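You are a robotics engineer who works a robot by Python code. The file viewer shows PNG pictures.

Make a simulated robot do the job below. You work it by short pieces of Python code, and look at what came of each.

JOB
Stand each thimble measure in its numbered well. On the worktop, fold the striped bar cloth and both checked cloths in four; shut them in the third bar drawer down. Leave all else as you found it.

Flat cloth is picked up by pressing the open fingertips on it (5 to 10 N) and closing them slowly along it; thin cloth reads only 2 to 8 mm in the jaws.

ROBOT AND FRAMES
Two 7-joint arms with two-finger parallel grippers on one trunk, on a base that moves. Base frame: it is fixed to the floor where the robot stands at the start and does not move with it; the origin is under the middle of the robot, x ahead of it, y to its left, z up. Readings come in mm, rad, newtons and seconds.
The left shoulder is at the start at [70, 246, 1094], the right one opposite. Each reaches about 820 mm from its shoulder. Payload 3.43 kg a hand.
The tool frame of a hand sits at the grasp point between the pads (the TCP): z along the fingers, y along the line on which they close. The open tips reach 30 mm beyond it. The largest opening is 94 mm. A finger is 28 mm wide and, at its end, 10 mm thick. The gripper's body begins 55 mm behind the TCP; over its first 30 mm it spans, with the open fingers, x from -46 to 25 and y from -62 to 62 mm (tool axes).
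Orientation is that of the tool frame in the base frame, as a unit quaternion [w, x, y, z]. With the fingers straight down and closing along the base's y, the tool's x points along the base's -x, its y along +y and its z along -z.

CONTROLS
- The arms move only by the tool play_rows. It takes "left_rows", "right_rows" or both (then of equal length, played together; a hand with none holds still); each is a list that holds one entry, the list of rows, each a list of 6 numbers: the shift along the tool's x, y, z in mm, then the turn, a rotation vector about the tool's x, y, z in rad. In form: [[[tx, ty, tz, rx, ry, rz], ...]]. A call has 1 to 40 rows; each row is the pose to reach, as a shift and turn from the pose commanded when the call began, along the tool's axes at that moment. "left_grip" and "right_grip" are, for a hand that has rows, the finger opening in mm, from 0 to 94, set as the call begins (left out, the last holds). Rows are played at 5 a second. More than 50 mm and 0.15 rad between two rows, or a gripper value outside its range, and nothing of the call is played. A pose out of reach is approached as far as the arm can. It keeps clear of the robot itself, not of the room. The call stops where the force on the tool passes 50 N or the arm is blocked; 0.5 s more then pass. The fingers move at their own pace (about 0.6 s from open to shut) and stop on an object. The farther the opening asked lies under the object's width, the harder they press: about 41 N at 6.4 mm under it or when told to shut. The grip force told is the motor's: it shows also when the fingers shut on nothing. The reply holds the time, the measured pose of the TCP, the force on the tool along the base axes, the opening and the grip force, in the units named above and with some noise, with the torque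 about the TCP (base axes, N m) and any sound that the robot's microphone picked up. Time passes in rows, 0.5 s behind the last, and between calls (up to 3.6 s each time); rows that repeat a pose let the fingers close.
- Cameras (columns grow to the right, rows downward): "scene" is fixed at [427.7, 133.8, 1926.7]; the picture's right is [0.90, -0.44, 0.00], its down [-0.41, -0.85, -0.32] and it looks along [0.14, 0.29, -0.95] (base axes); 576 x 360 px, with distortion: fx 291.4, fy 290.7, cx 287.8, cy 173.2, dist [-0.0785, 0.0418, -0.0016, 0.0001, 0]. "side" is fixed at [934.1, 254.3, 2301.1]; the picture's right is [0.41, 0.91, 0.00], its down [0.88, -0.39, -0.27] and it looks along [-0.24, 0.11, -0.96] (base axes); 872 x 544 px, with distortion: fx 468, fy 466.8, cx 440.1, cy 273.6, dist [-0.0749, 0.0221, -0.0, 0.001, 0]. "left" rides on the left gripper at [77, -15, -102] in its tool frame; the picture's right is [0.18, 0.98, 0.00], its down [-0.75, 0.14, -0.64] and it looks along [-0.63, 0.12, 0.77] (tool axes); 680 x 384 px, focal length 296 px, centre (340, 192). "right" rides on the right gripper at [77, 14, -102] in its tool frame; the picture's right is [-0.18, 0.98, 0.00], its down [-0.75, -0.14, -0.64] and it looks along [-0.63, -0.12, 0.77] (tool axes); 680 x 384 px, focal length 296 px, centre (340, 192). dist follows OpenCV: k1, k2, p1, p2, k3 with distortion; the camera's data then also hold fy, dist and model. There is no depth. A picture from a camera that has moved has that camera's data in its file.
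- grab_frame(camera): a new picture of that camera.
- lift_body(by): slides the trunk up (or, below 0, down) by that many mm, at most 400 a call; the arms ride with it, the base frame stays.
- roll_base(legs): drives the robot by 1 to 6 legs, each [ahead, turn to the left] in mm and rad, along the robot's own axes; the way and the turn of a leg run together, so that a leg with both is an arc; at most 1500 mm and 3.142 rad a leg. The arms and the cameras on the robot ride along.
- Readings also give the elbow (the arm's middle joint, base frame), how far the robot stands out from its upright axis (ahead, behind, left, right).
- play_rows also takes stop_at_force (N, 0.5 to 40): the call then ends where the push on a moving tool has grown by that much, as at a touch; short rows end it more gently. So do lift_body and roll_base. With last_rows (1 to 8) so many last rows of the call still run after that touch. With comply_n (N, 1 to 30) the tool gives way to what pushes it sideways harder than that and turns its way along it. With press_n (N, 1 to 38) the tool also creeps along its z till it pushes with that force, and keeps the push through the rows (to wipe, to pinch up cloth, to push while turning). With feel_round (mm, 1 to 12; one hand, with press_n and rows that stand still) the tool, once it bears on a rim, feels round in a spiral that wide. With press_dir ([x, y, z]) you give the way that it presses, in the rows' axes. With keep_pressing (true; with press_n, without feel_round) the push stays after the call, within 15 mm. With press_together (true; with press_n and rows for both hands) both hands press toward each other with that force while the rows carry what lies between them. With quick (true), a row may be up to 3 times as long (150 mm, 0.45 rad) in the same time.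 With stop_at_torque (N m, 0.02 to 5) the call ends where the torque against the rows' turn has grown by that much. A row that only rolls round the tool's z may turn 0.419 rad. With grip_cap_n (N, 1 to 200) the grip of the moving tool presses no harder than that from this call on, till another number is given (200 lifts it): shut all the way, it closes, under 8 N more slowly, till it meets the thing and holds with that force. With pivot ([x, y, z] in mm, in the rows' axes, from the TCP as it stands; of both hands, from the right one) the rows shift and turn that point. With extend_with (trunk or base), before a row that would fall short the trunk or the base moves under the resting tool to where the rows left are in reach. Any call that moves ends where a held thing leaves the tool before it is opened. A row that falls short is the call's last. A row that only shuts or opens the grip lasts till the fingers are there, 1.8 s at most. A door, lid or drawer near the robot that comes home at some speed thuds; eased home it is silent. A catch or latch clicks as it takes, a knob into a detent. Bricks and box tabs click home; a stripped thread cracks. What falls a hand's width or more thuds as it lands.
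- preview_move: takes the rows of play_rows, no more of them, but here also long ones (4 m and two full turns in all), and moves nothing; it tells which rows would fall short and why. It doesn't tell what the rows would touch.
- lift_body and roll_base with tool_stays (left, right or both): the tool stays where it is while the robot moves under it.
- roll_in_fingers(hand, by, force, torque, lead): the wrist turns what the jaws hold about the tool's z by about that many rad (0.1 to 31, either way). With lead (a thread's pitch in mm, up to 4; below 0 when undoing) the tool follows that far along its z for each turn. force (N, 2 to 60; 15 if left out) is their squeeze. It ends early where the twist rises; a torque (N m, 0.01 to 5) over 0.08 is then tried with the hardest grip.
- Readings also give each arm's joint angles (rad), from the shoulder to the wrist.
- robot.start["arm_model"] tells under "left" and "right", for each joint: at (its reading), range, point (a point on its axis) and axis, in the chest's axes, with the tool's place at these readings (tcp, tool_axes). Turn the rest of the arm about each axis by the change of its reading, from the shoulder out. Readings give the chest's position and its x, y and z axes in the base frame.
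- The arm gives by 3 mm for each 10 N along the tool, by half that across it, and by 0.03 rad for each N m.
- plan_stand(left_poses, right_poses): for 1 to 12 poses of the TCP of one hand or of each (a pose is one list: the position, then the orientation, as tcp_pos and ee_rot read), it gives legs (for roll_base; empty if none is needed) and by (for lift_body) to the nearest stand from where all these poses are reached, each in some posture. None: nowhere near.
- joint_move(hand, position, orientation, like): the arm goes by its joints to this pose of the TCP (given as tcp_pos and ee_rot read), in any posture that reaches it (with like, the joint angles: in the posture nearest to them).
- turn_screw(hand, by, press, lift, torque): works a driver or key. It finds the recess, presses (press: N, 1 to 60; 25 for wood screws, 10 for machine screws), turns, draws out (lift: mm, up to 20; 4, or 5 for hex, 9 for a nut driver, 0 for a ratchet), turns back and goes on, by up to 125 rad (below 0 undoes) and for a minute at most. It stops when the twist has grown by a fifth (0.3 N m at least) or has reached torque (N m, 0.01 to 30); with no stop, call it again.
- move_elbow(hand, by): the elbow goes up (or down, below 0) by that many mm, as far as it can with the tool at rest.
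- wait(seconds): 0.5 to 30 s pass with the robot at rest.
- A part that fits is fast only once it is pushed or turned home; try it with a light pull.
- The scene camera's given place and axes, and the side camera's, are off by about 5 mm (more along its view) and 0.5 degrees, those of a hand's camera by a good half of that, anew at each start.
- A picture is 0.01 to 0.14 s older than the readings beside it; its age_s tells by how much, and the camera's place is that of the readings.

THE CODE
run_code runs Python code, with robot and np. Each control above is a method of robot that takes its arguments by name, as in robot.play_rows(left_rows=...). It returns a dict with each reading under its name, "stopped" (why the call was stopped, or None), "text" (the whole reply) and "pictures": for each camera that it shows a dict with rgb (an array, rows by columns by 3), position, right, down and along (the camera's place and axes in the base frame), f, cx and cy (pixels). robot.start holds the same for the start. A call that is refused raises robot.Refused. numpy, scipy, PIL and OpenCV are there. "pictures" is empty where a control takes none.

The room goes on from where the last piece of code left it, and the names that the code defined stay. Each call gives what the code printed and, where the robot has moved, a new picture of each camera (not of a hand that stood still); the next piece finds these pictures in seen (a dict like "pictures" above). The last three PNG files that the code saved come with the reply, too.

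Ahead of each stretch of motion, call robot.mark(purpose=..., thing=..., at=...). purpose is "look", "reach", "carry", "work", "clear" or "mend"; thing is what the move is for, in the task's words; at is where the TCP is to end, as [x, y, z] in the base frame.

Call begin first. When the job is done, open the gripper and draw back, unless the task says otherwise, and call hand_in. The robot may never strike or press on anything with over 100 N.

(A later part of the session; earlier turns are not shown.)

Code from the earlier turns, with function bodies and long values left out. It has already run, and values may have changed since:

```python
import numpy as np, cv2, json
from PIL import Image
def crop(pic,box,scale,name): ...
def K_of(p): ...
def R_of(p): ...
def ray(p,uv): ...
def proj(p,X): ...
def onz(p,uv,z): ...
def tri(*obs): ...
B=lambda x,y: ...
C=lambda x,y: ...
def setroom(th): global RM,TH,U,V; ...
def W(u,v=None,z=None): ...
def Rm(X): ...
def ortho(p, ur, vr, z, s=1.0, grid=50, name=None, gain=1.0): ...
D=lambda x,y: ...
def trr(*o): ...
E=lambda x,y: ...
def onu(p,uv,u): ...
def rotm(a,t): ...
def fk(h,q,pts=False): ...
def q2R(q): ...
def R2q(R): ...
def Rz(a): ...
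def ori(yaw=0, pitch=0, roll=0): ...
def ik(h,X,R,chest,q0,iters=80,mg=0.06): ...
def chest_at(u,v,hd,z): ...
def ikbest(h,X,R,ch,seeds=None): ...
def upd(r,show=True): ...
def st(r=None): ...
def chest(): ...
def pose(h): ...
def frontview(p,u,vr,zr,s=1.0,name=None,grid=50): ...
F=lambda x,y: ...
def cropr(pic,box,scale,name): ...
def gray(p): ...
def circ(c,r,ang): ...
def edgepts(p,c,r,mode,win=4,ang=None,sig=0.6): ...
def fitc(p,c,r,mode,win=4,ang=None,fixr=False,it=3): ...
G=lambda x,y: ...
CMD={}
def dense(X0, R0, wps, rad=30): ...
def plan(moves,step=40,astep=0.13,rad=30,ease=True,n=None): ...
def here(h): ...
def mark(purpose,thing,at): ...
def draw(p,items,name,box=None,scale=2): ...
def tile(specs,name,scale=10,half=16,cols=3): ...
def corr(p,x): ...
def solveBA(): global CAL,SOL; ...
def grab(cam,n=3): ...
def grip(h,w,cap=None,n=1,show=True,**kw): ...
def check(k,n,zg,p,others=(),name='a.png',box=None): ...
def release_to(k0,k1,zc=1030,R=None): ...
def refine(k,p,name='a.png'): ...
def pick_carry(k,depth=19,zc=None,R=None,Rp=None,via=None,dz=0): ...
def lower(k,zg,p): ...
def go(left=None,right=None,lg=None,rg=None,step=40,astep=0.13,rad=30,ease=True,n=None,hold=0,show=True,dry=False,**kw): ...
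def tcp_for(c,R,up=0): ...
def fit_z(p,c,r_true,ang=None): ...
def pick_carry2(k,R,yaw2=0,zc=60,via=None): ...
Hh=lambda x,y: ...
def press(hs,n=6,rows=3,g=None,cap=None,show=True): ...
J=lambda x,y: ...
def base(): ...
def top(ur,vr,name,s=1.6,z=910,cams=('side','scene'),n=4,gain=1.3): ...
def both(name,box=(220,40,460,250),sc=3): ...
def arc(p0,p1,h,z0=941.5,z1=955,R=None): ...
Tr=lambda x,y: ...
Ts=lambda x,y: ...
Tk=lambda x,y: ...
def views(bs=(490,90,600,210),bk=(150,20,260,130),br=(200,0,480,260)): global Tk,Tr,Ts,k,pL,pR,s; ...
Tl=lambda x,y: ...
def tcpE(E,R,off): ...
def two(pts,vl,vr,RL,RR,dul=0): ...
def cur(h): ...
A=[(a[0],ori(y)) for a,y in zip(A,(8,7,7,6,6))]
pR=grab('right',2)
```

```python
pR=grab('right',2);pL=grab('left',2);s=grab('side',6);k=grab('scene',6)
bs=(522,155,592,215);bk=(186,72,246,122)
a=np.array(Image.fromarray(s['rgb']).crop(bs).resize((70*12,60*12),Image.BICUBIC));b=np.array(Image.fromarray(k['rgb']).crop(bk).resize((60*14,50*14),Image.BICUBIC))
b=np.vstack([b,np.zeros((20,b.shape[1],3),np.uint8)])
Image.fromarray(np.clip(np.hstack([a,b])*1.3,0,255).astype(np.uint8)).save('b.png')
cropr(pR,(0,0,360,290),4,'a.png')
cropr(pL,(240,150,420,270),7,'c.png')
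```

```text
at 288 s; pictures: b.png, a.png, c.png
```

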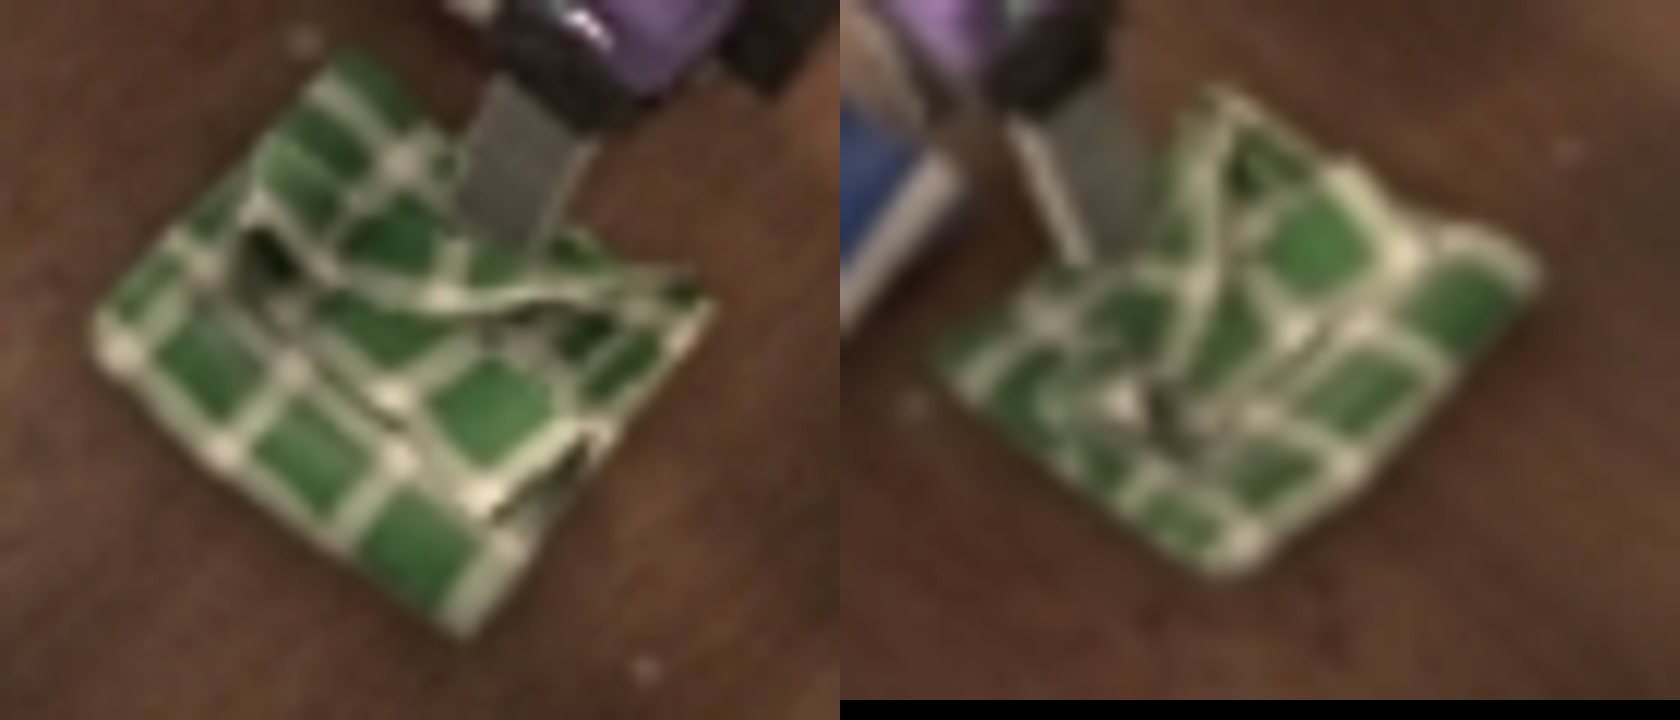

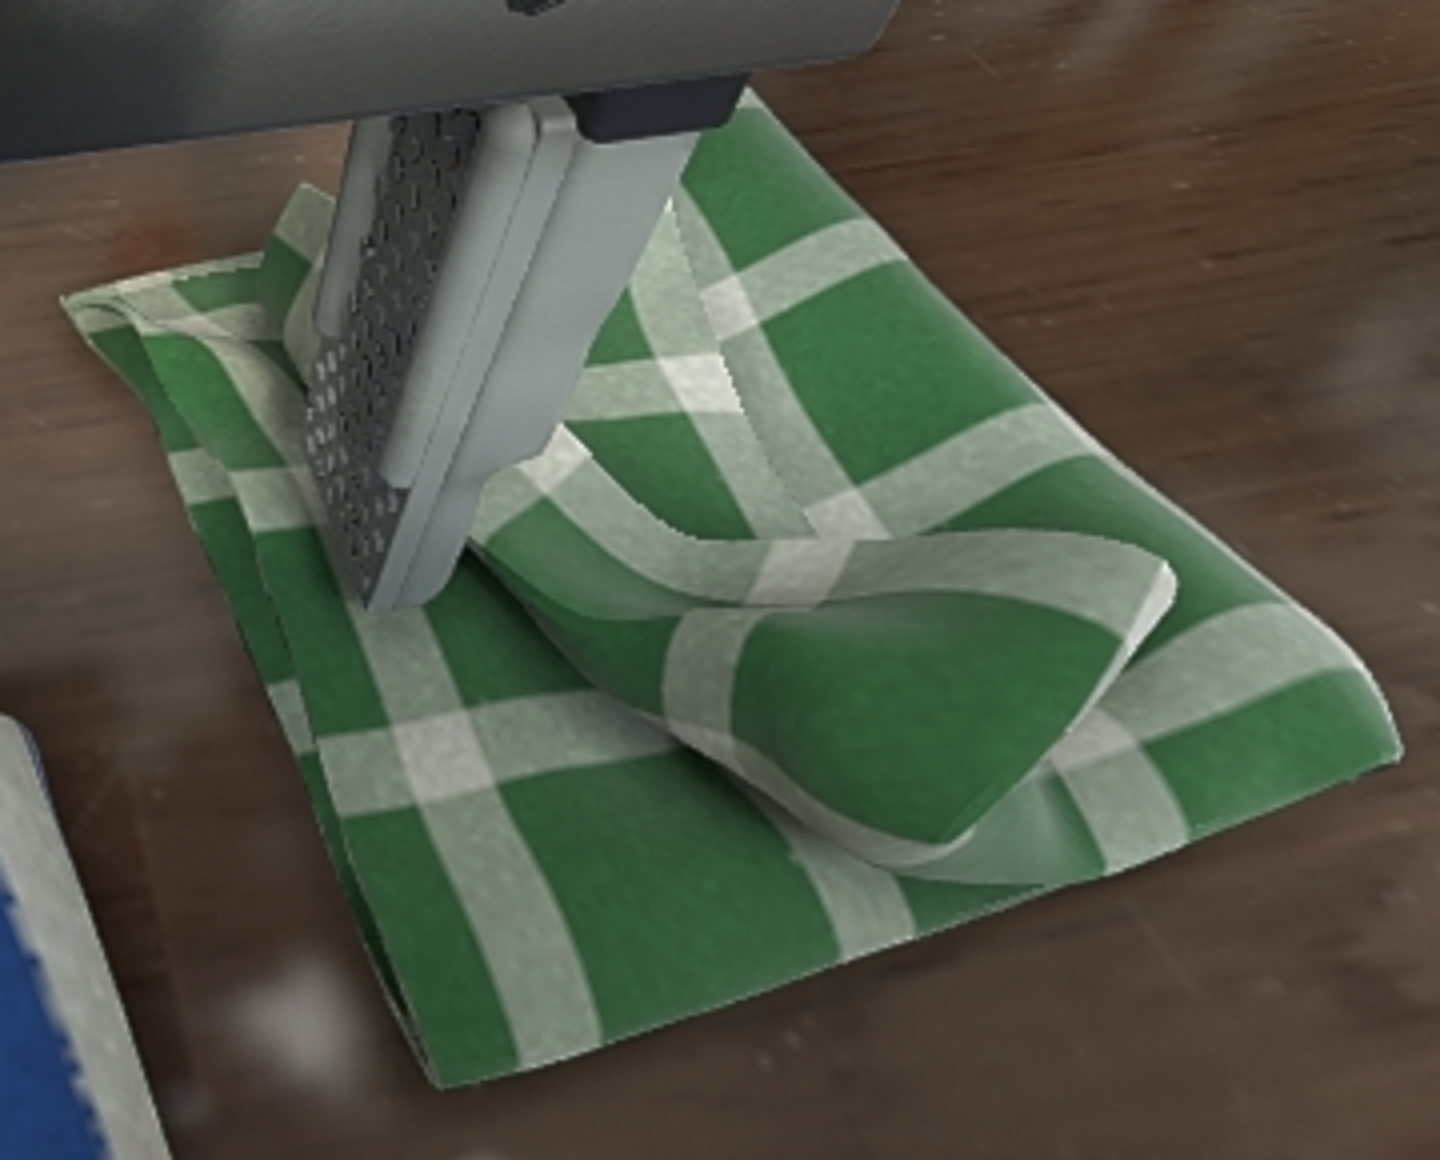

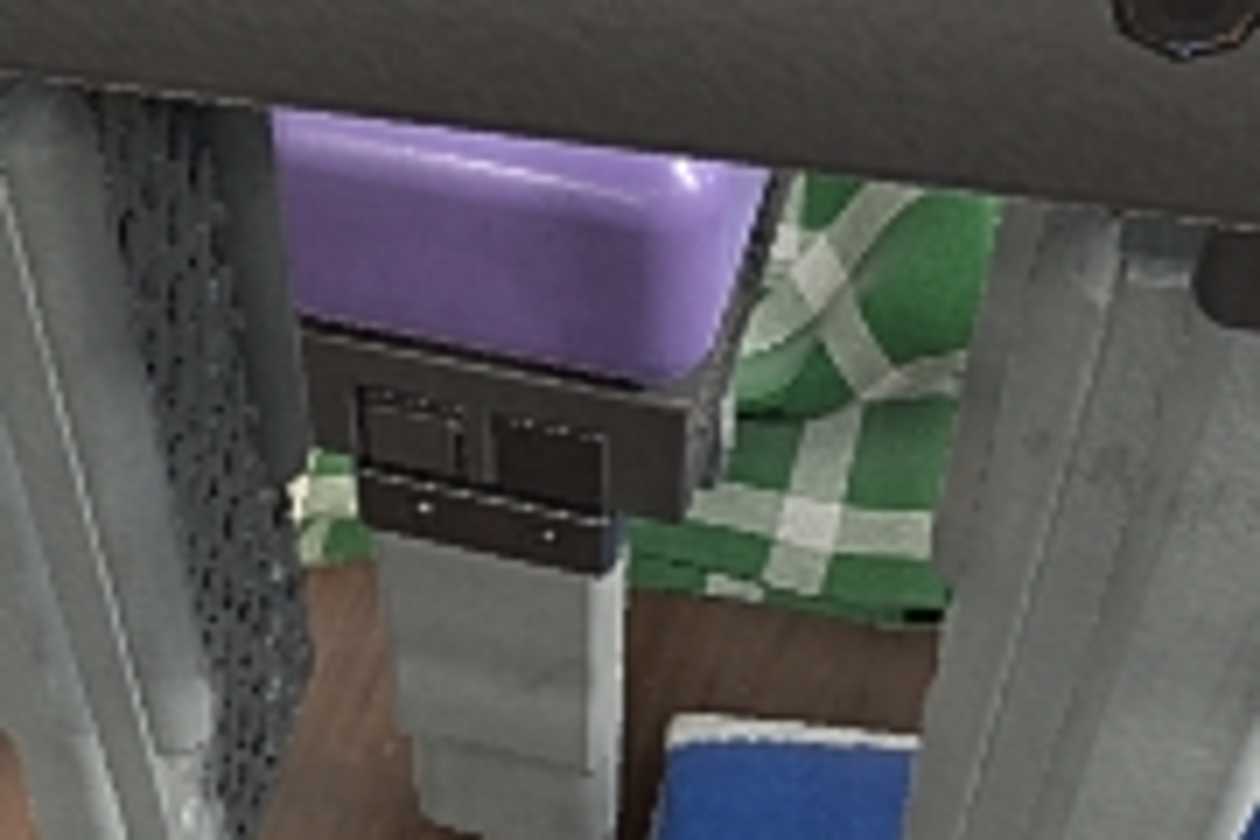

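```python
Tr=lambda x,y:(360-x/4-.5,290-y/4-.5)
Ts=lambda x,y:(522+x/12-.5,155+y/12-.5);Tk=lambda x,y:(186+(x-840)/14-.5,72+y/14-.5)
print('corner',trr((pR,Tr(1170,570)),(s,Ts(256,205)),(k,Tk(1128,400))))
print('corner rs',trr((pR,Tr(1170,570)),(s,Ts(256,205))))
print('edge x1',trr((pR,Tr(808,565)),(s,Ts(325,265))))
print('edge x2',trr((pR,Tr(555,450)),(s,Ts(442,295)),(k,Tk(1200,282))))
print('under x',trr((pR,Tr(700,385)),(s,Ts(392,395)),(k,Tk(1297,330))))
print('white corner',trr((s,Ts(480,498)),(k,Tk(1405,255))))
print('bend',trr((pR,Tr(935,850)),(s,Ts(265,140))))
for nm,pt,z in (('nearleft',(440,1085),910),('farleft',(62,298),910),('nearfold',(1400,755),914)):print(nm,Rm(onz(pR,Tr(*pt),z)))
```

```text
corner (array([692. , 638.5, 952.8]), [2.0, 1.3, 2.1])
corner rs (array([692.5, 639.3, 954.2]), [1.1, 1.1])
edge x1 (array([712.1, 652.9, 929.1]), [0.5, 0.5])
edge x2 (array([738.5, 671.8, 923.2]), [0.2, 0.4, 0.2])
under x (array([748.4, 642.2, 918.5]), [0.2, 0.2, 0.3])
white corner (array([785.6, 635.2, 922.2]), [0.4, 0.4])
bend (array([677. , 665.2, 936.3]), [0.6, 0.6])
nearleft [670.9 712.3 910. ]
farleft [792.4 730.6 910. ]
nearfold [681.6 585.5 914. ]
at 288 s; pictures: none, as the robot has not moved
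```

```python
CMD['right']=(pose('right')[0],ori(0))
mark('mend','green checked cloth',(684,722,953))
r=go(right=[((733,738,985),ori(0)),((700,640,1000),ori(0)),((692,617,990),ori(0)),((692,617,960),ori(0))],rg=4,step=30,rad=15)
r=go(right=[((690,660,958),ori(0)),((686,690,954),ori(0)),((684,722,952),ori(0))],step=11)
top((620,880),(540,860),'t.png',2.5,910)
pR=grab('right',2)
Image.fromarray(np.ascontiguousarray(pR['rgb'][::-1,::-1])).resize((1360,768),Image.BICUBIC).save('a.png')
```

```text
t=290.1 | right [692.5 616.3 960.4] err 1.0 w=3.5 gf=0 F=[0.3 0.5 0.4] 
t=293.1 | right [684.5 722.5 953. ] err 1.2 w=3.5 gf=0 F=[0.8 0.  0.8]
at 293 s; pictures: scene, right, side, t.png, a.png
```

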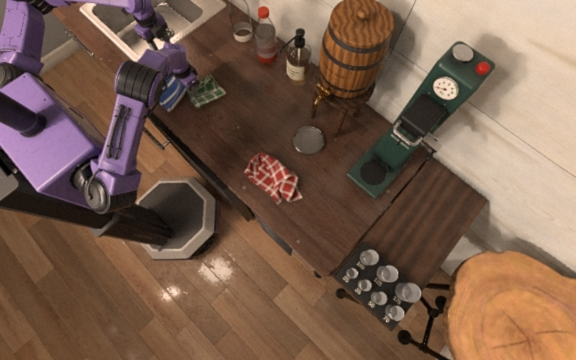

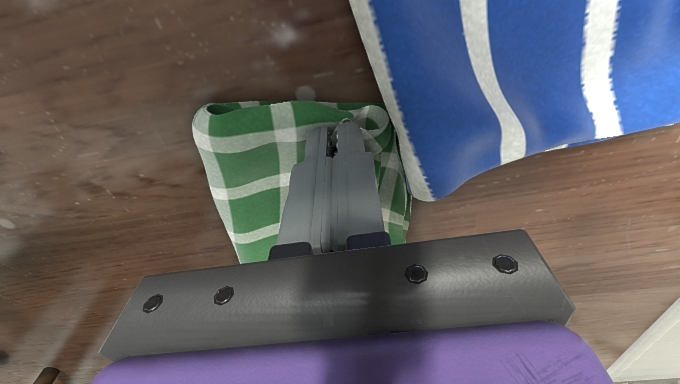

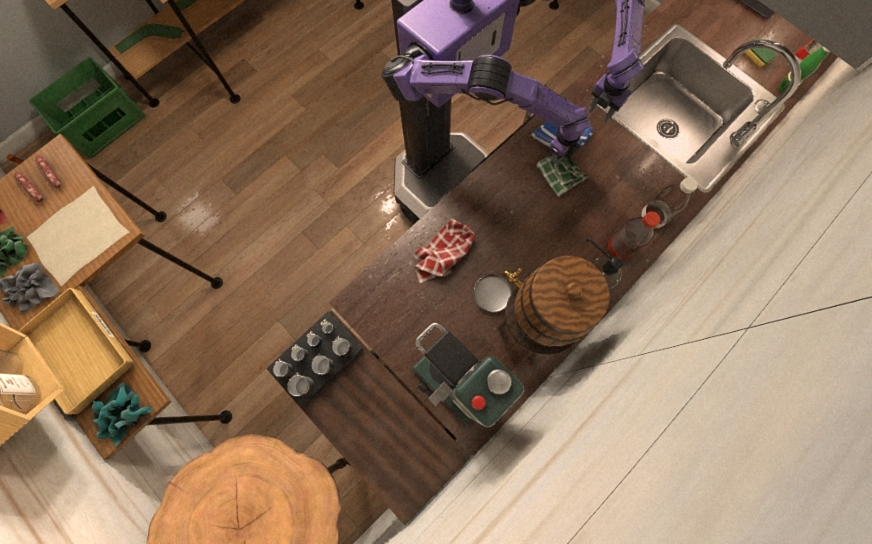

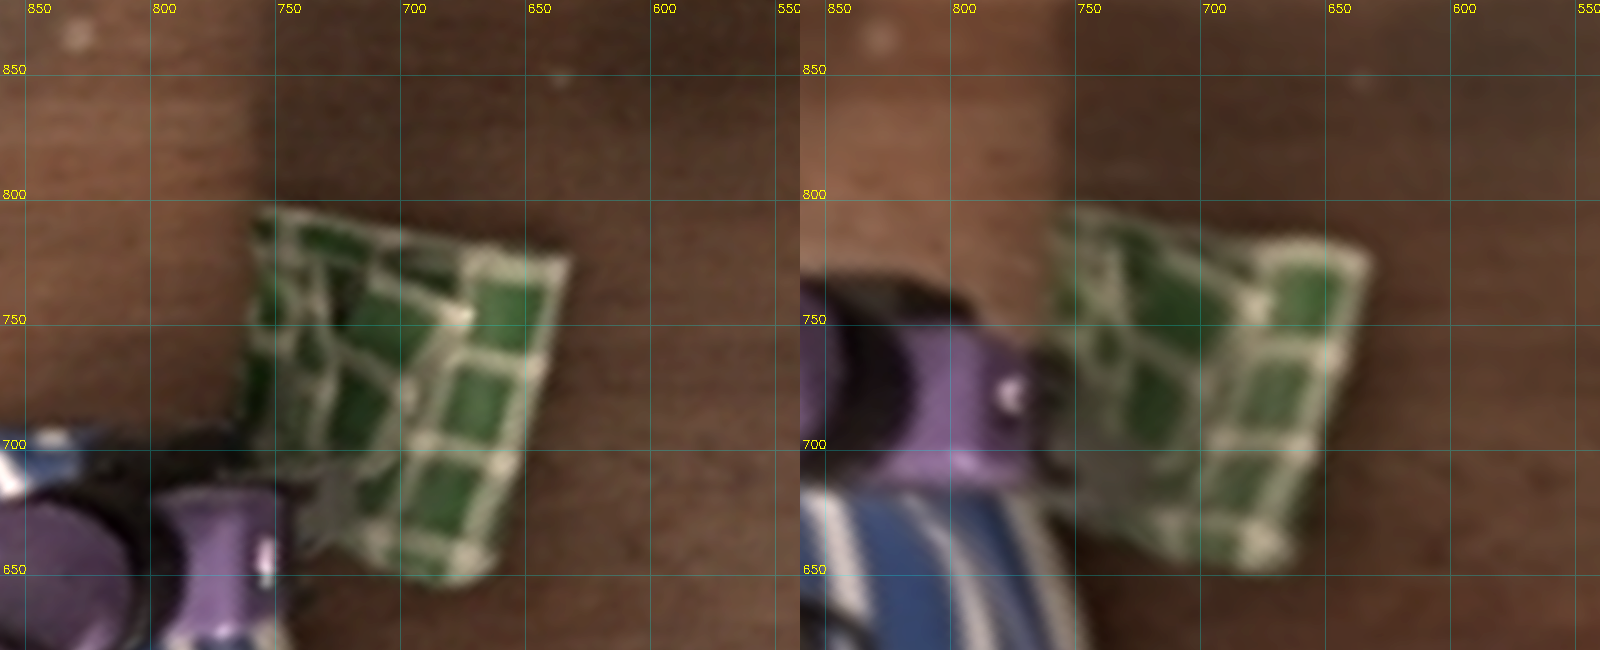

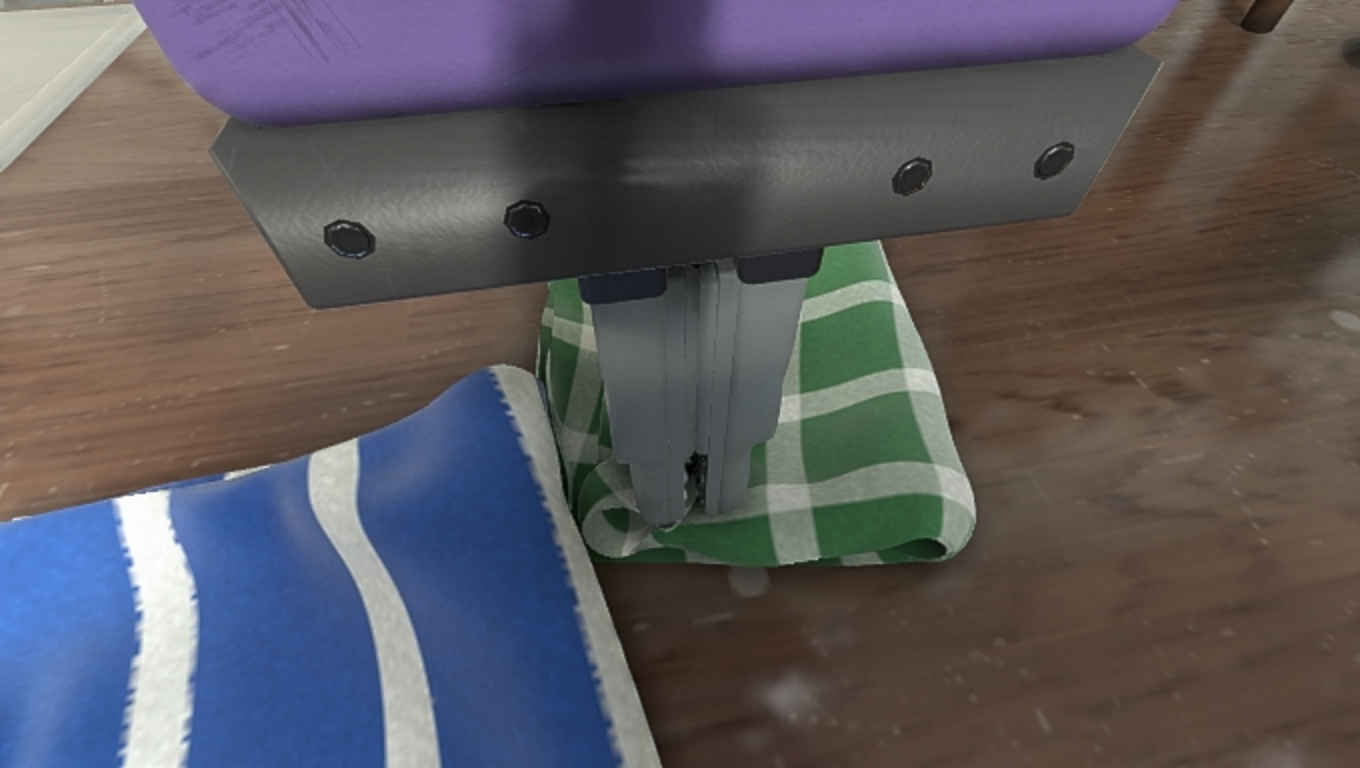

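```python
mark('mend','green checked cloth',(700,690,1030))
r=go(right=[((684,722,985),ori(0)),((700,690,1030),ori(-8))],rg=40,step=20,rad=15)
top((600,860),(560,880),'t.png',2.5,910)
pR=grab('right',2)
Image.fromarray(np.ascontiguousarray(pR['rgb'][::-1,::-1])).resize((1360,768),Image.BICUBIC).save('a.png')
pL=grab('left',2);cropr(pL,(240,130,420,270),7,'c.png')
```

```text
t=295.1 | right [ 700.9  690.  1030.7] err 1.1 w=40.3 gf=0 F=[-0.1  0.9  0. ]
at 295 s; pictures: scene, right, side, t.png, a.png, c.png
```

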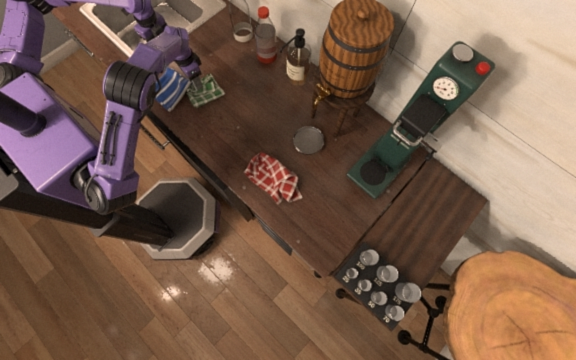

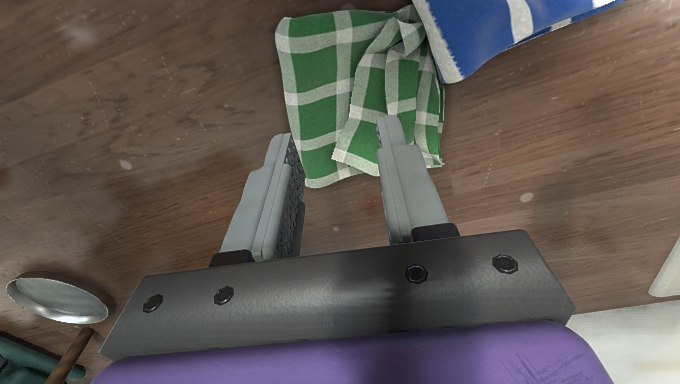

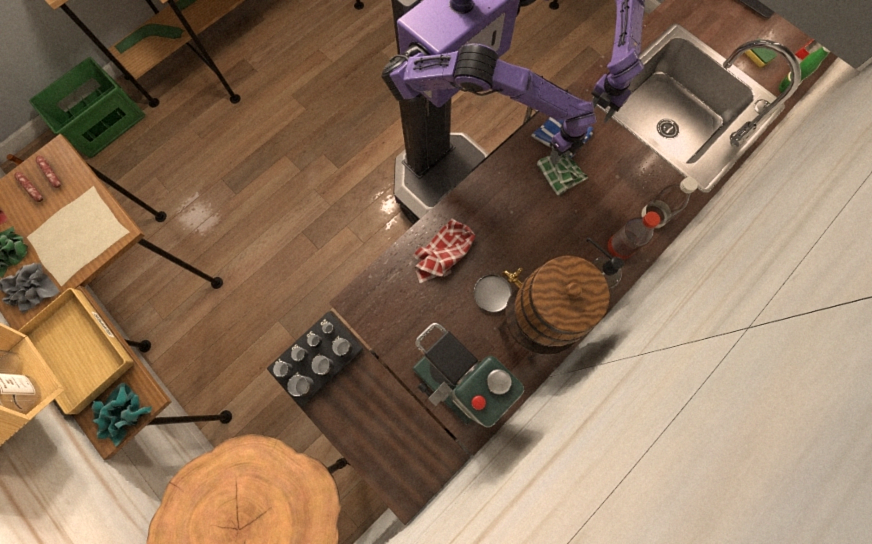

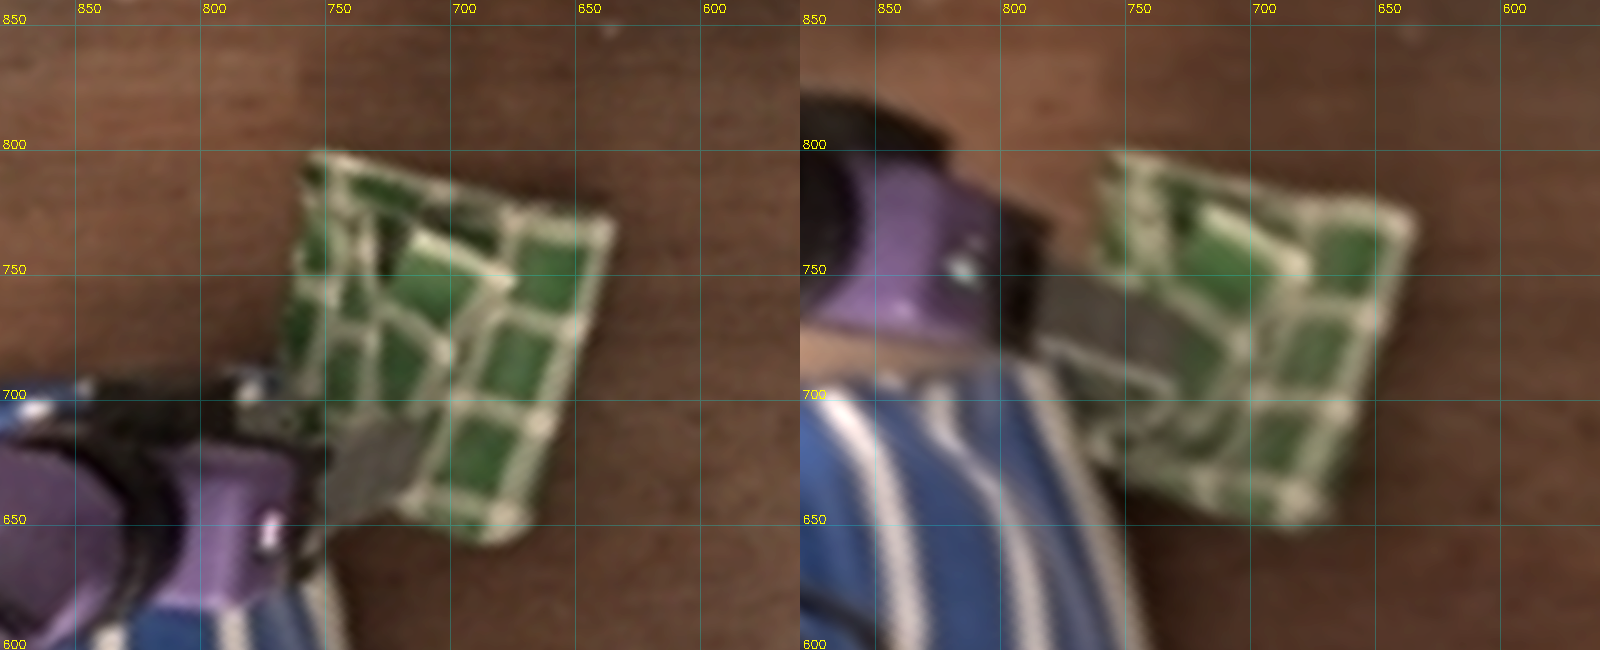

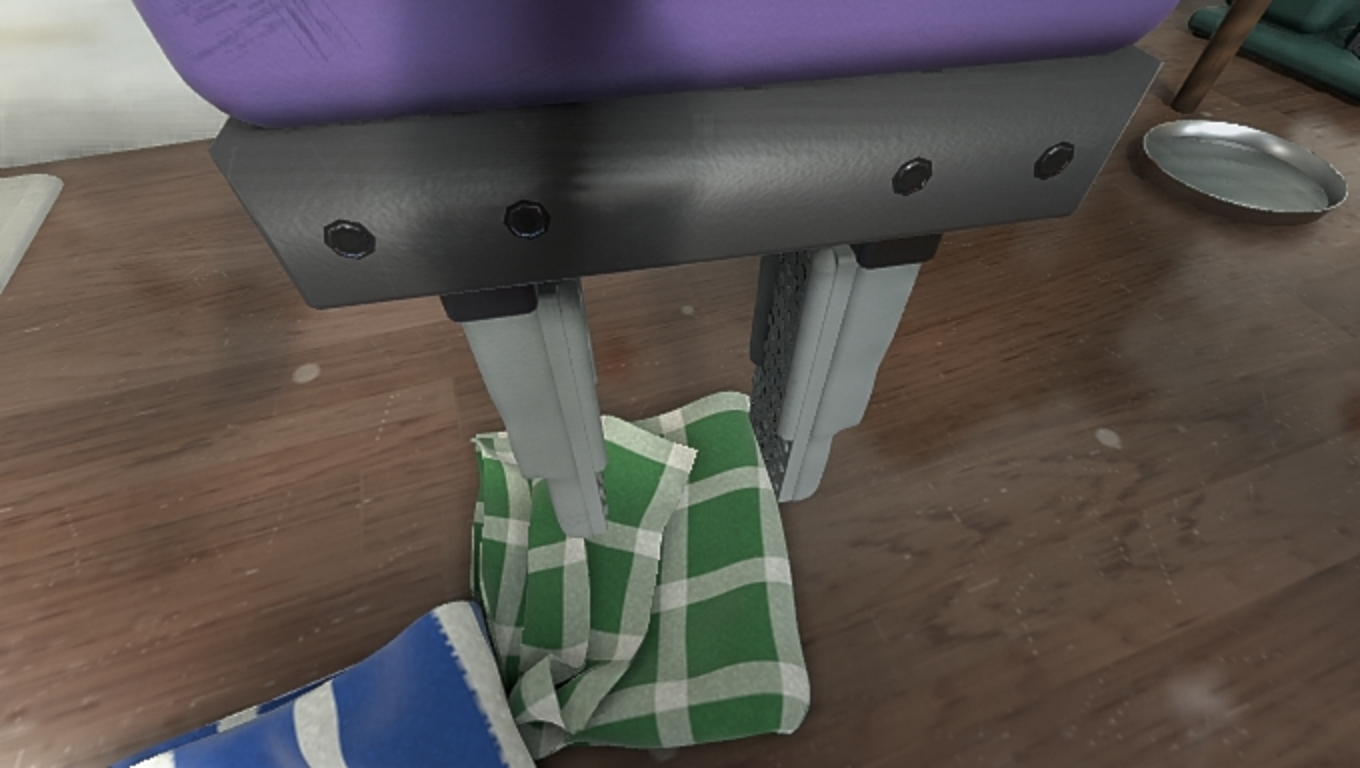

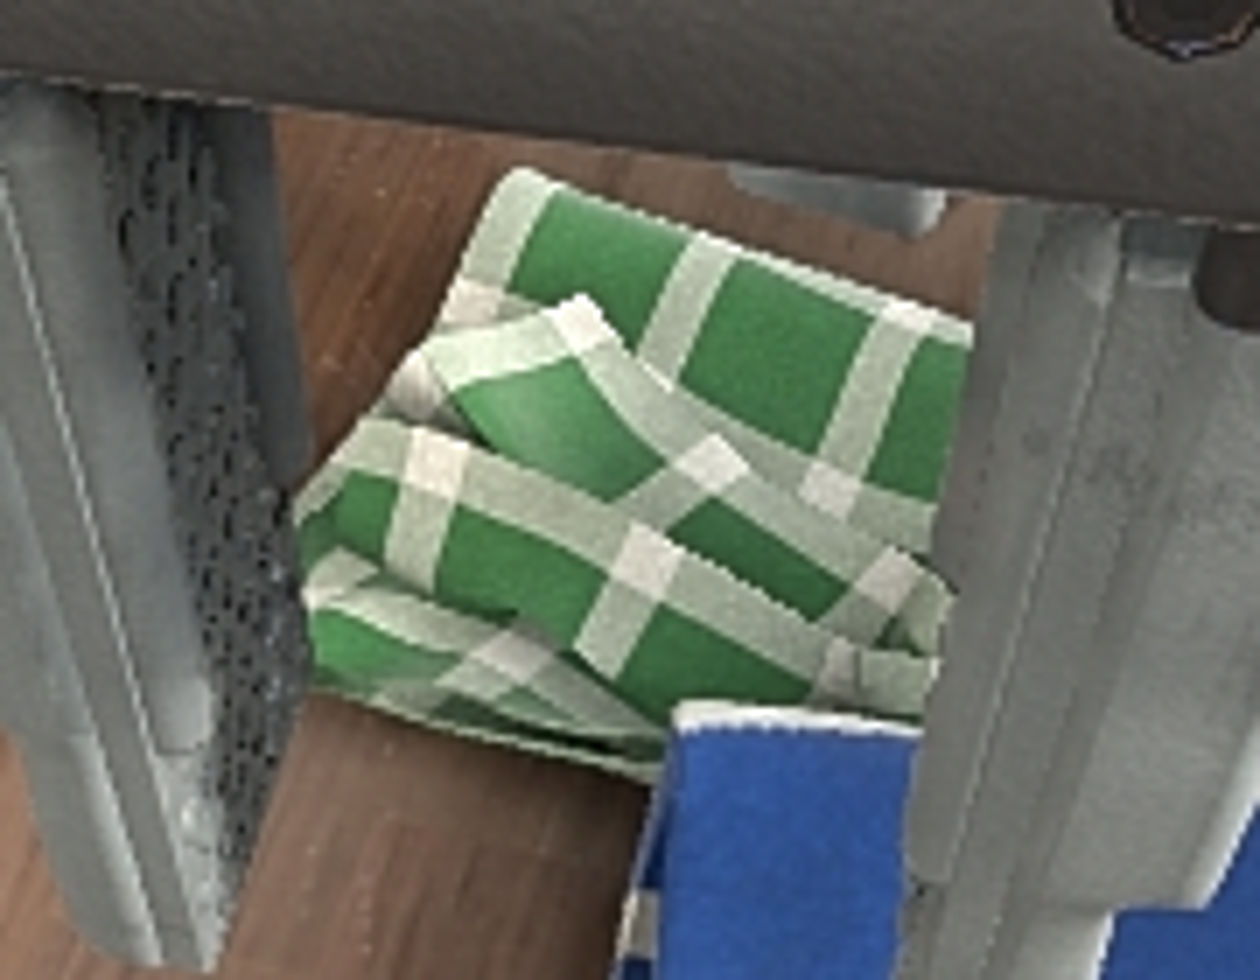

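```python
pR=grab('right',3);pL=grab('left',3);s=grab('side',6);k=grab('scene',6)
br=(265,0,465,200)
cropr(pR,br,6,'a.png');Tr=lambda x,y:(br[2]-x/6-.5,br[3]-y/6-.5)
bs=(528,145,598,205);bk=(180,66,240,116)
a=np.array(Image.fromarray(s['rgb']).crop(bs).resize((70*12,60*12),Image.BICUBIC));b=np.array(Image.fromarray(k['rgb']).crop(bk).resize((60*14,50*14),Image.BICUBIC))
b=np.vstack([b,np.zeros((20,b.shape[1],3),np.uint8)])
Image.fromarray(np.clip(np.hstack([a,b])*1.3,0,255).astype(np.uint8)).save('b.png')
Ts=lambda x,y:(bs[0]+x/12-.5,bs[1]+y/12-.5);Tk=lambda x,y:(bk[0]+(x-840)/14-.5,bk[1]+y/14-.5)
Tl=lambda x,y:(420-x/7-.5,270-y/7-.5)
ortho(pR,(630,820),(610,800),920,5,20,'d.png');
```

```text
at 295 s; pictures: a.png, b.png, d.png
```

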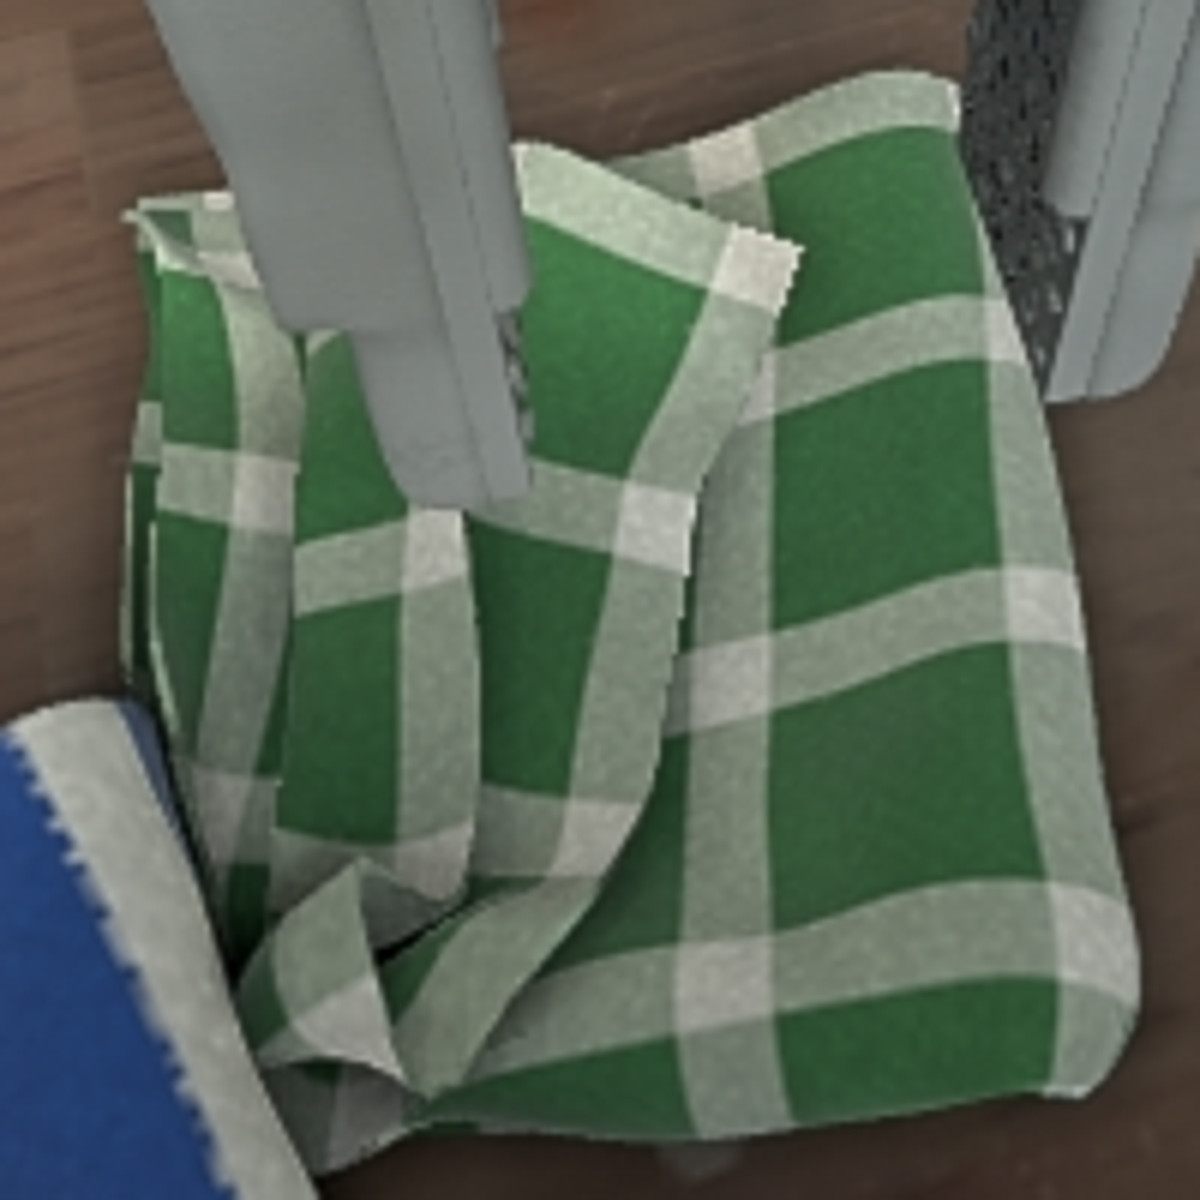

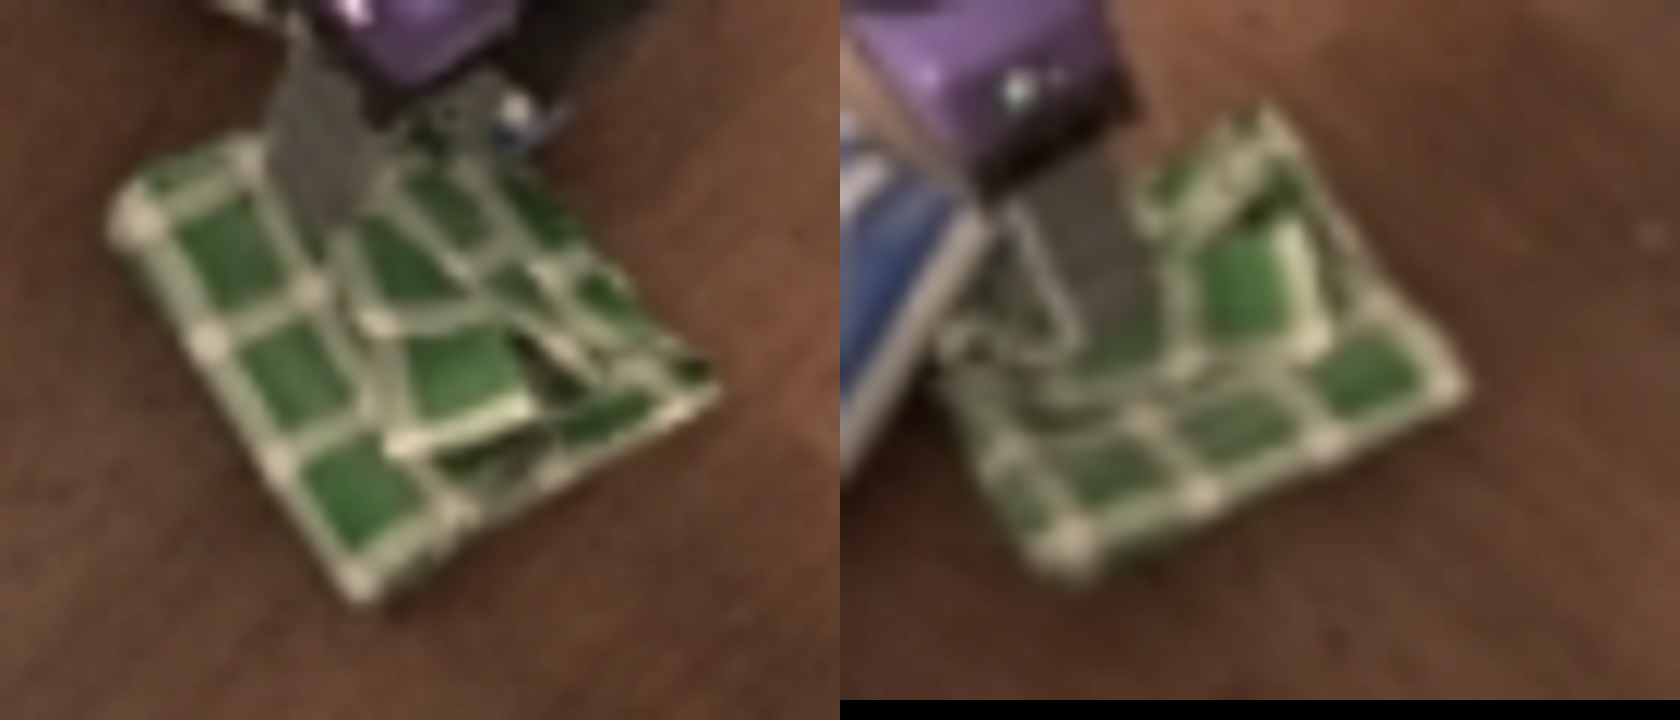

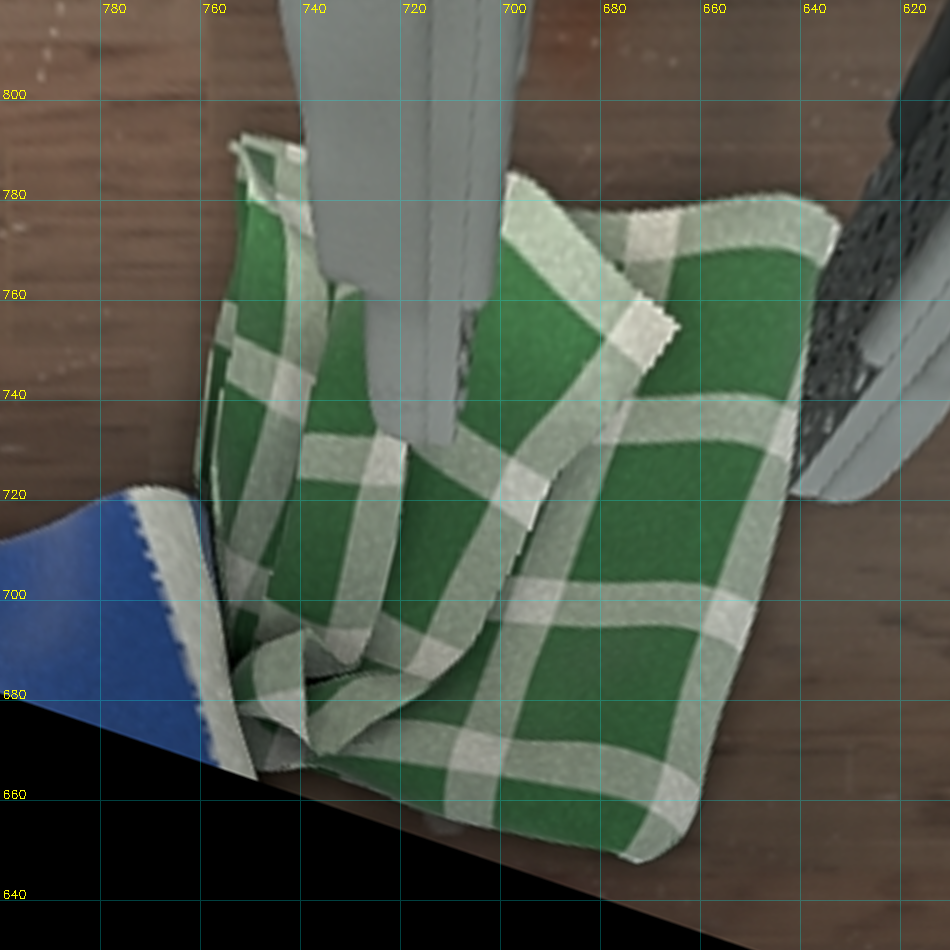

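```python
print('spine x1',trr((pR,Tr(1045,605)),(s,Ts(207,342)),(k,Tk(1205,495))))
print('spine x2',trr((pR,Tr(1090,930)),(s,Ts(135,218)),(k,Tk(1072,540))))
print('flap x',trr((pR,Tr(730,685)),(s,Ts(310,292)),(k,Tk(1145,412))))
print('hem x',trr((pR,Tr(655,530)),(s,Ts(378,322)),(k,Tk(1183,362))))
print('D',trr((pR,Tr(755,270)),(s,Ts(402,445)),(k,Tk(1312,340))))
mark('mend','green checked cloth',(706,662,946))
r=go(right=[((704,664,1000),ori(-14)),((705,662,962),ori(-15))],rg=38,step=25)
pR=grab('right',2)
Image.fromarray(np.ascontiguousarray(pR['rgb'][::-1,::-1])).resize((1360,768),Image.BICUBIC).save('a.png')
im=ortho(pR,(630,820),(610,800),918,5,20)
R=ori(-15);c=here('right')
for sy in (-1,1):
    P=[c+((R@np.array([x,sy*y,0]))@RM) for x,y in ((-14,19),(14,19),(14,29),(-14,29))]
    cv2.polylines(im,[np.array([[(800-p[1])*5,(820-p[0])*5] for p in P],np.int32)],True,(255,0,0),1)
Image.fromarray(im).save('d.png')
```

```text
spine x1 (array([694. , 655.2, 924.7]), [0.8, 0.7, 0.8])
spine x2 (array([657.3, 666.9, 930.7]), [2.5, 1.7, 0.8])
flap x (array([701.3, 693. , 916.6]), [0.6, 0.8, 1.0])
hem x (array([720.6, 696.5, 920.2]), [0.4, 0.5, 0.8])
D (array([750.6, 672.3, 923.2]), [0.8, 0.5, 0.8])
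t=296.6 | right [705.6 662.5 962.5] err 0.9 w=37.4 gf=0 F=[0.9 0.4 0.3]
at 297 s; pictures: scene, right, side, a.png, d.png
```

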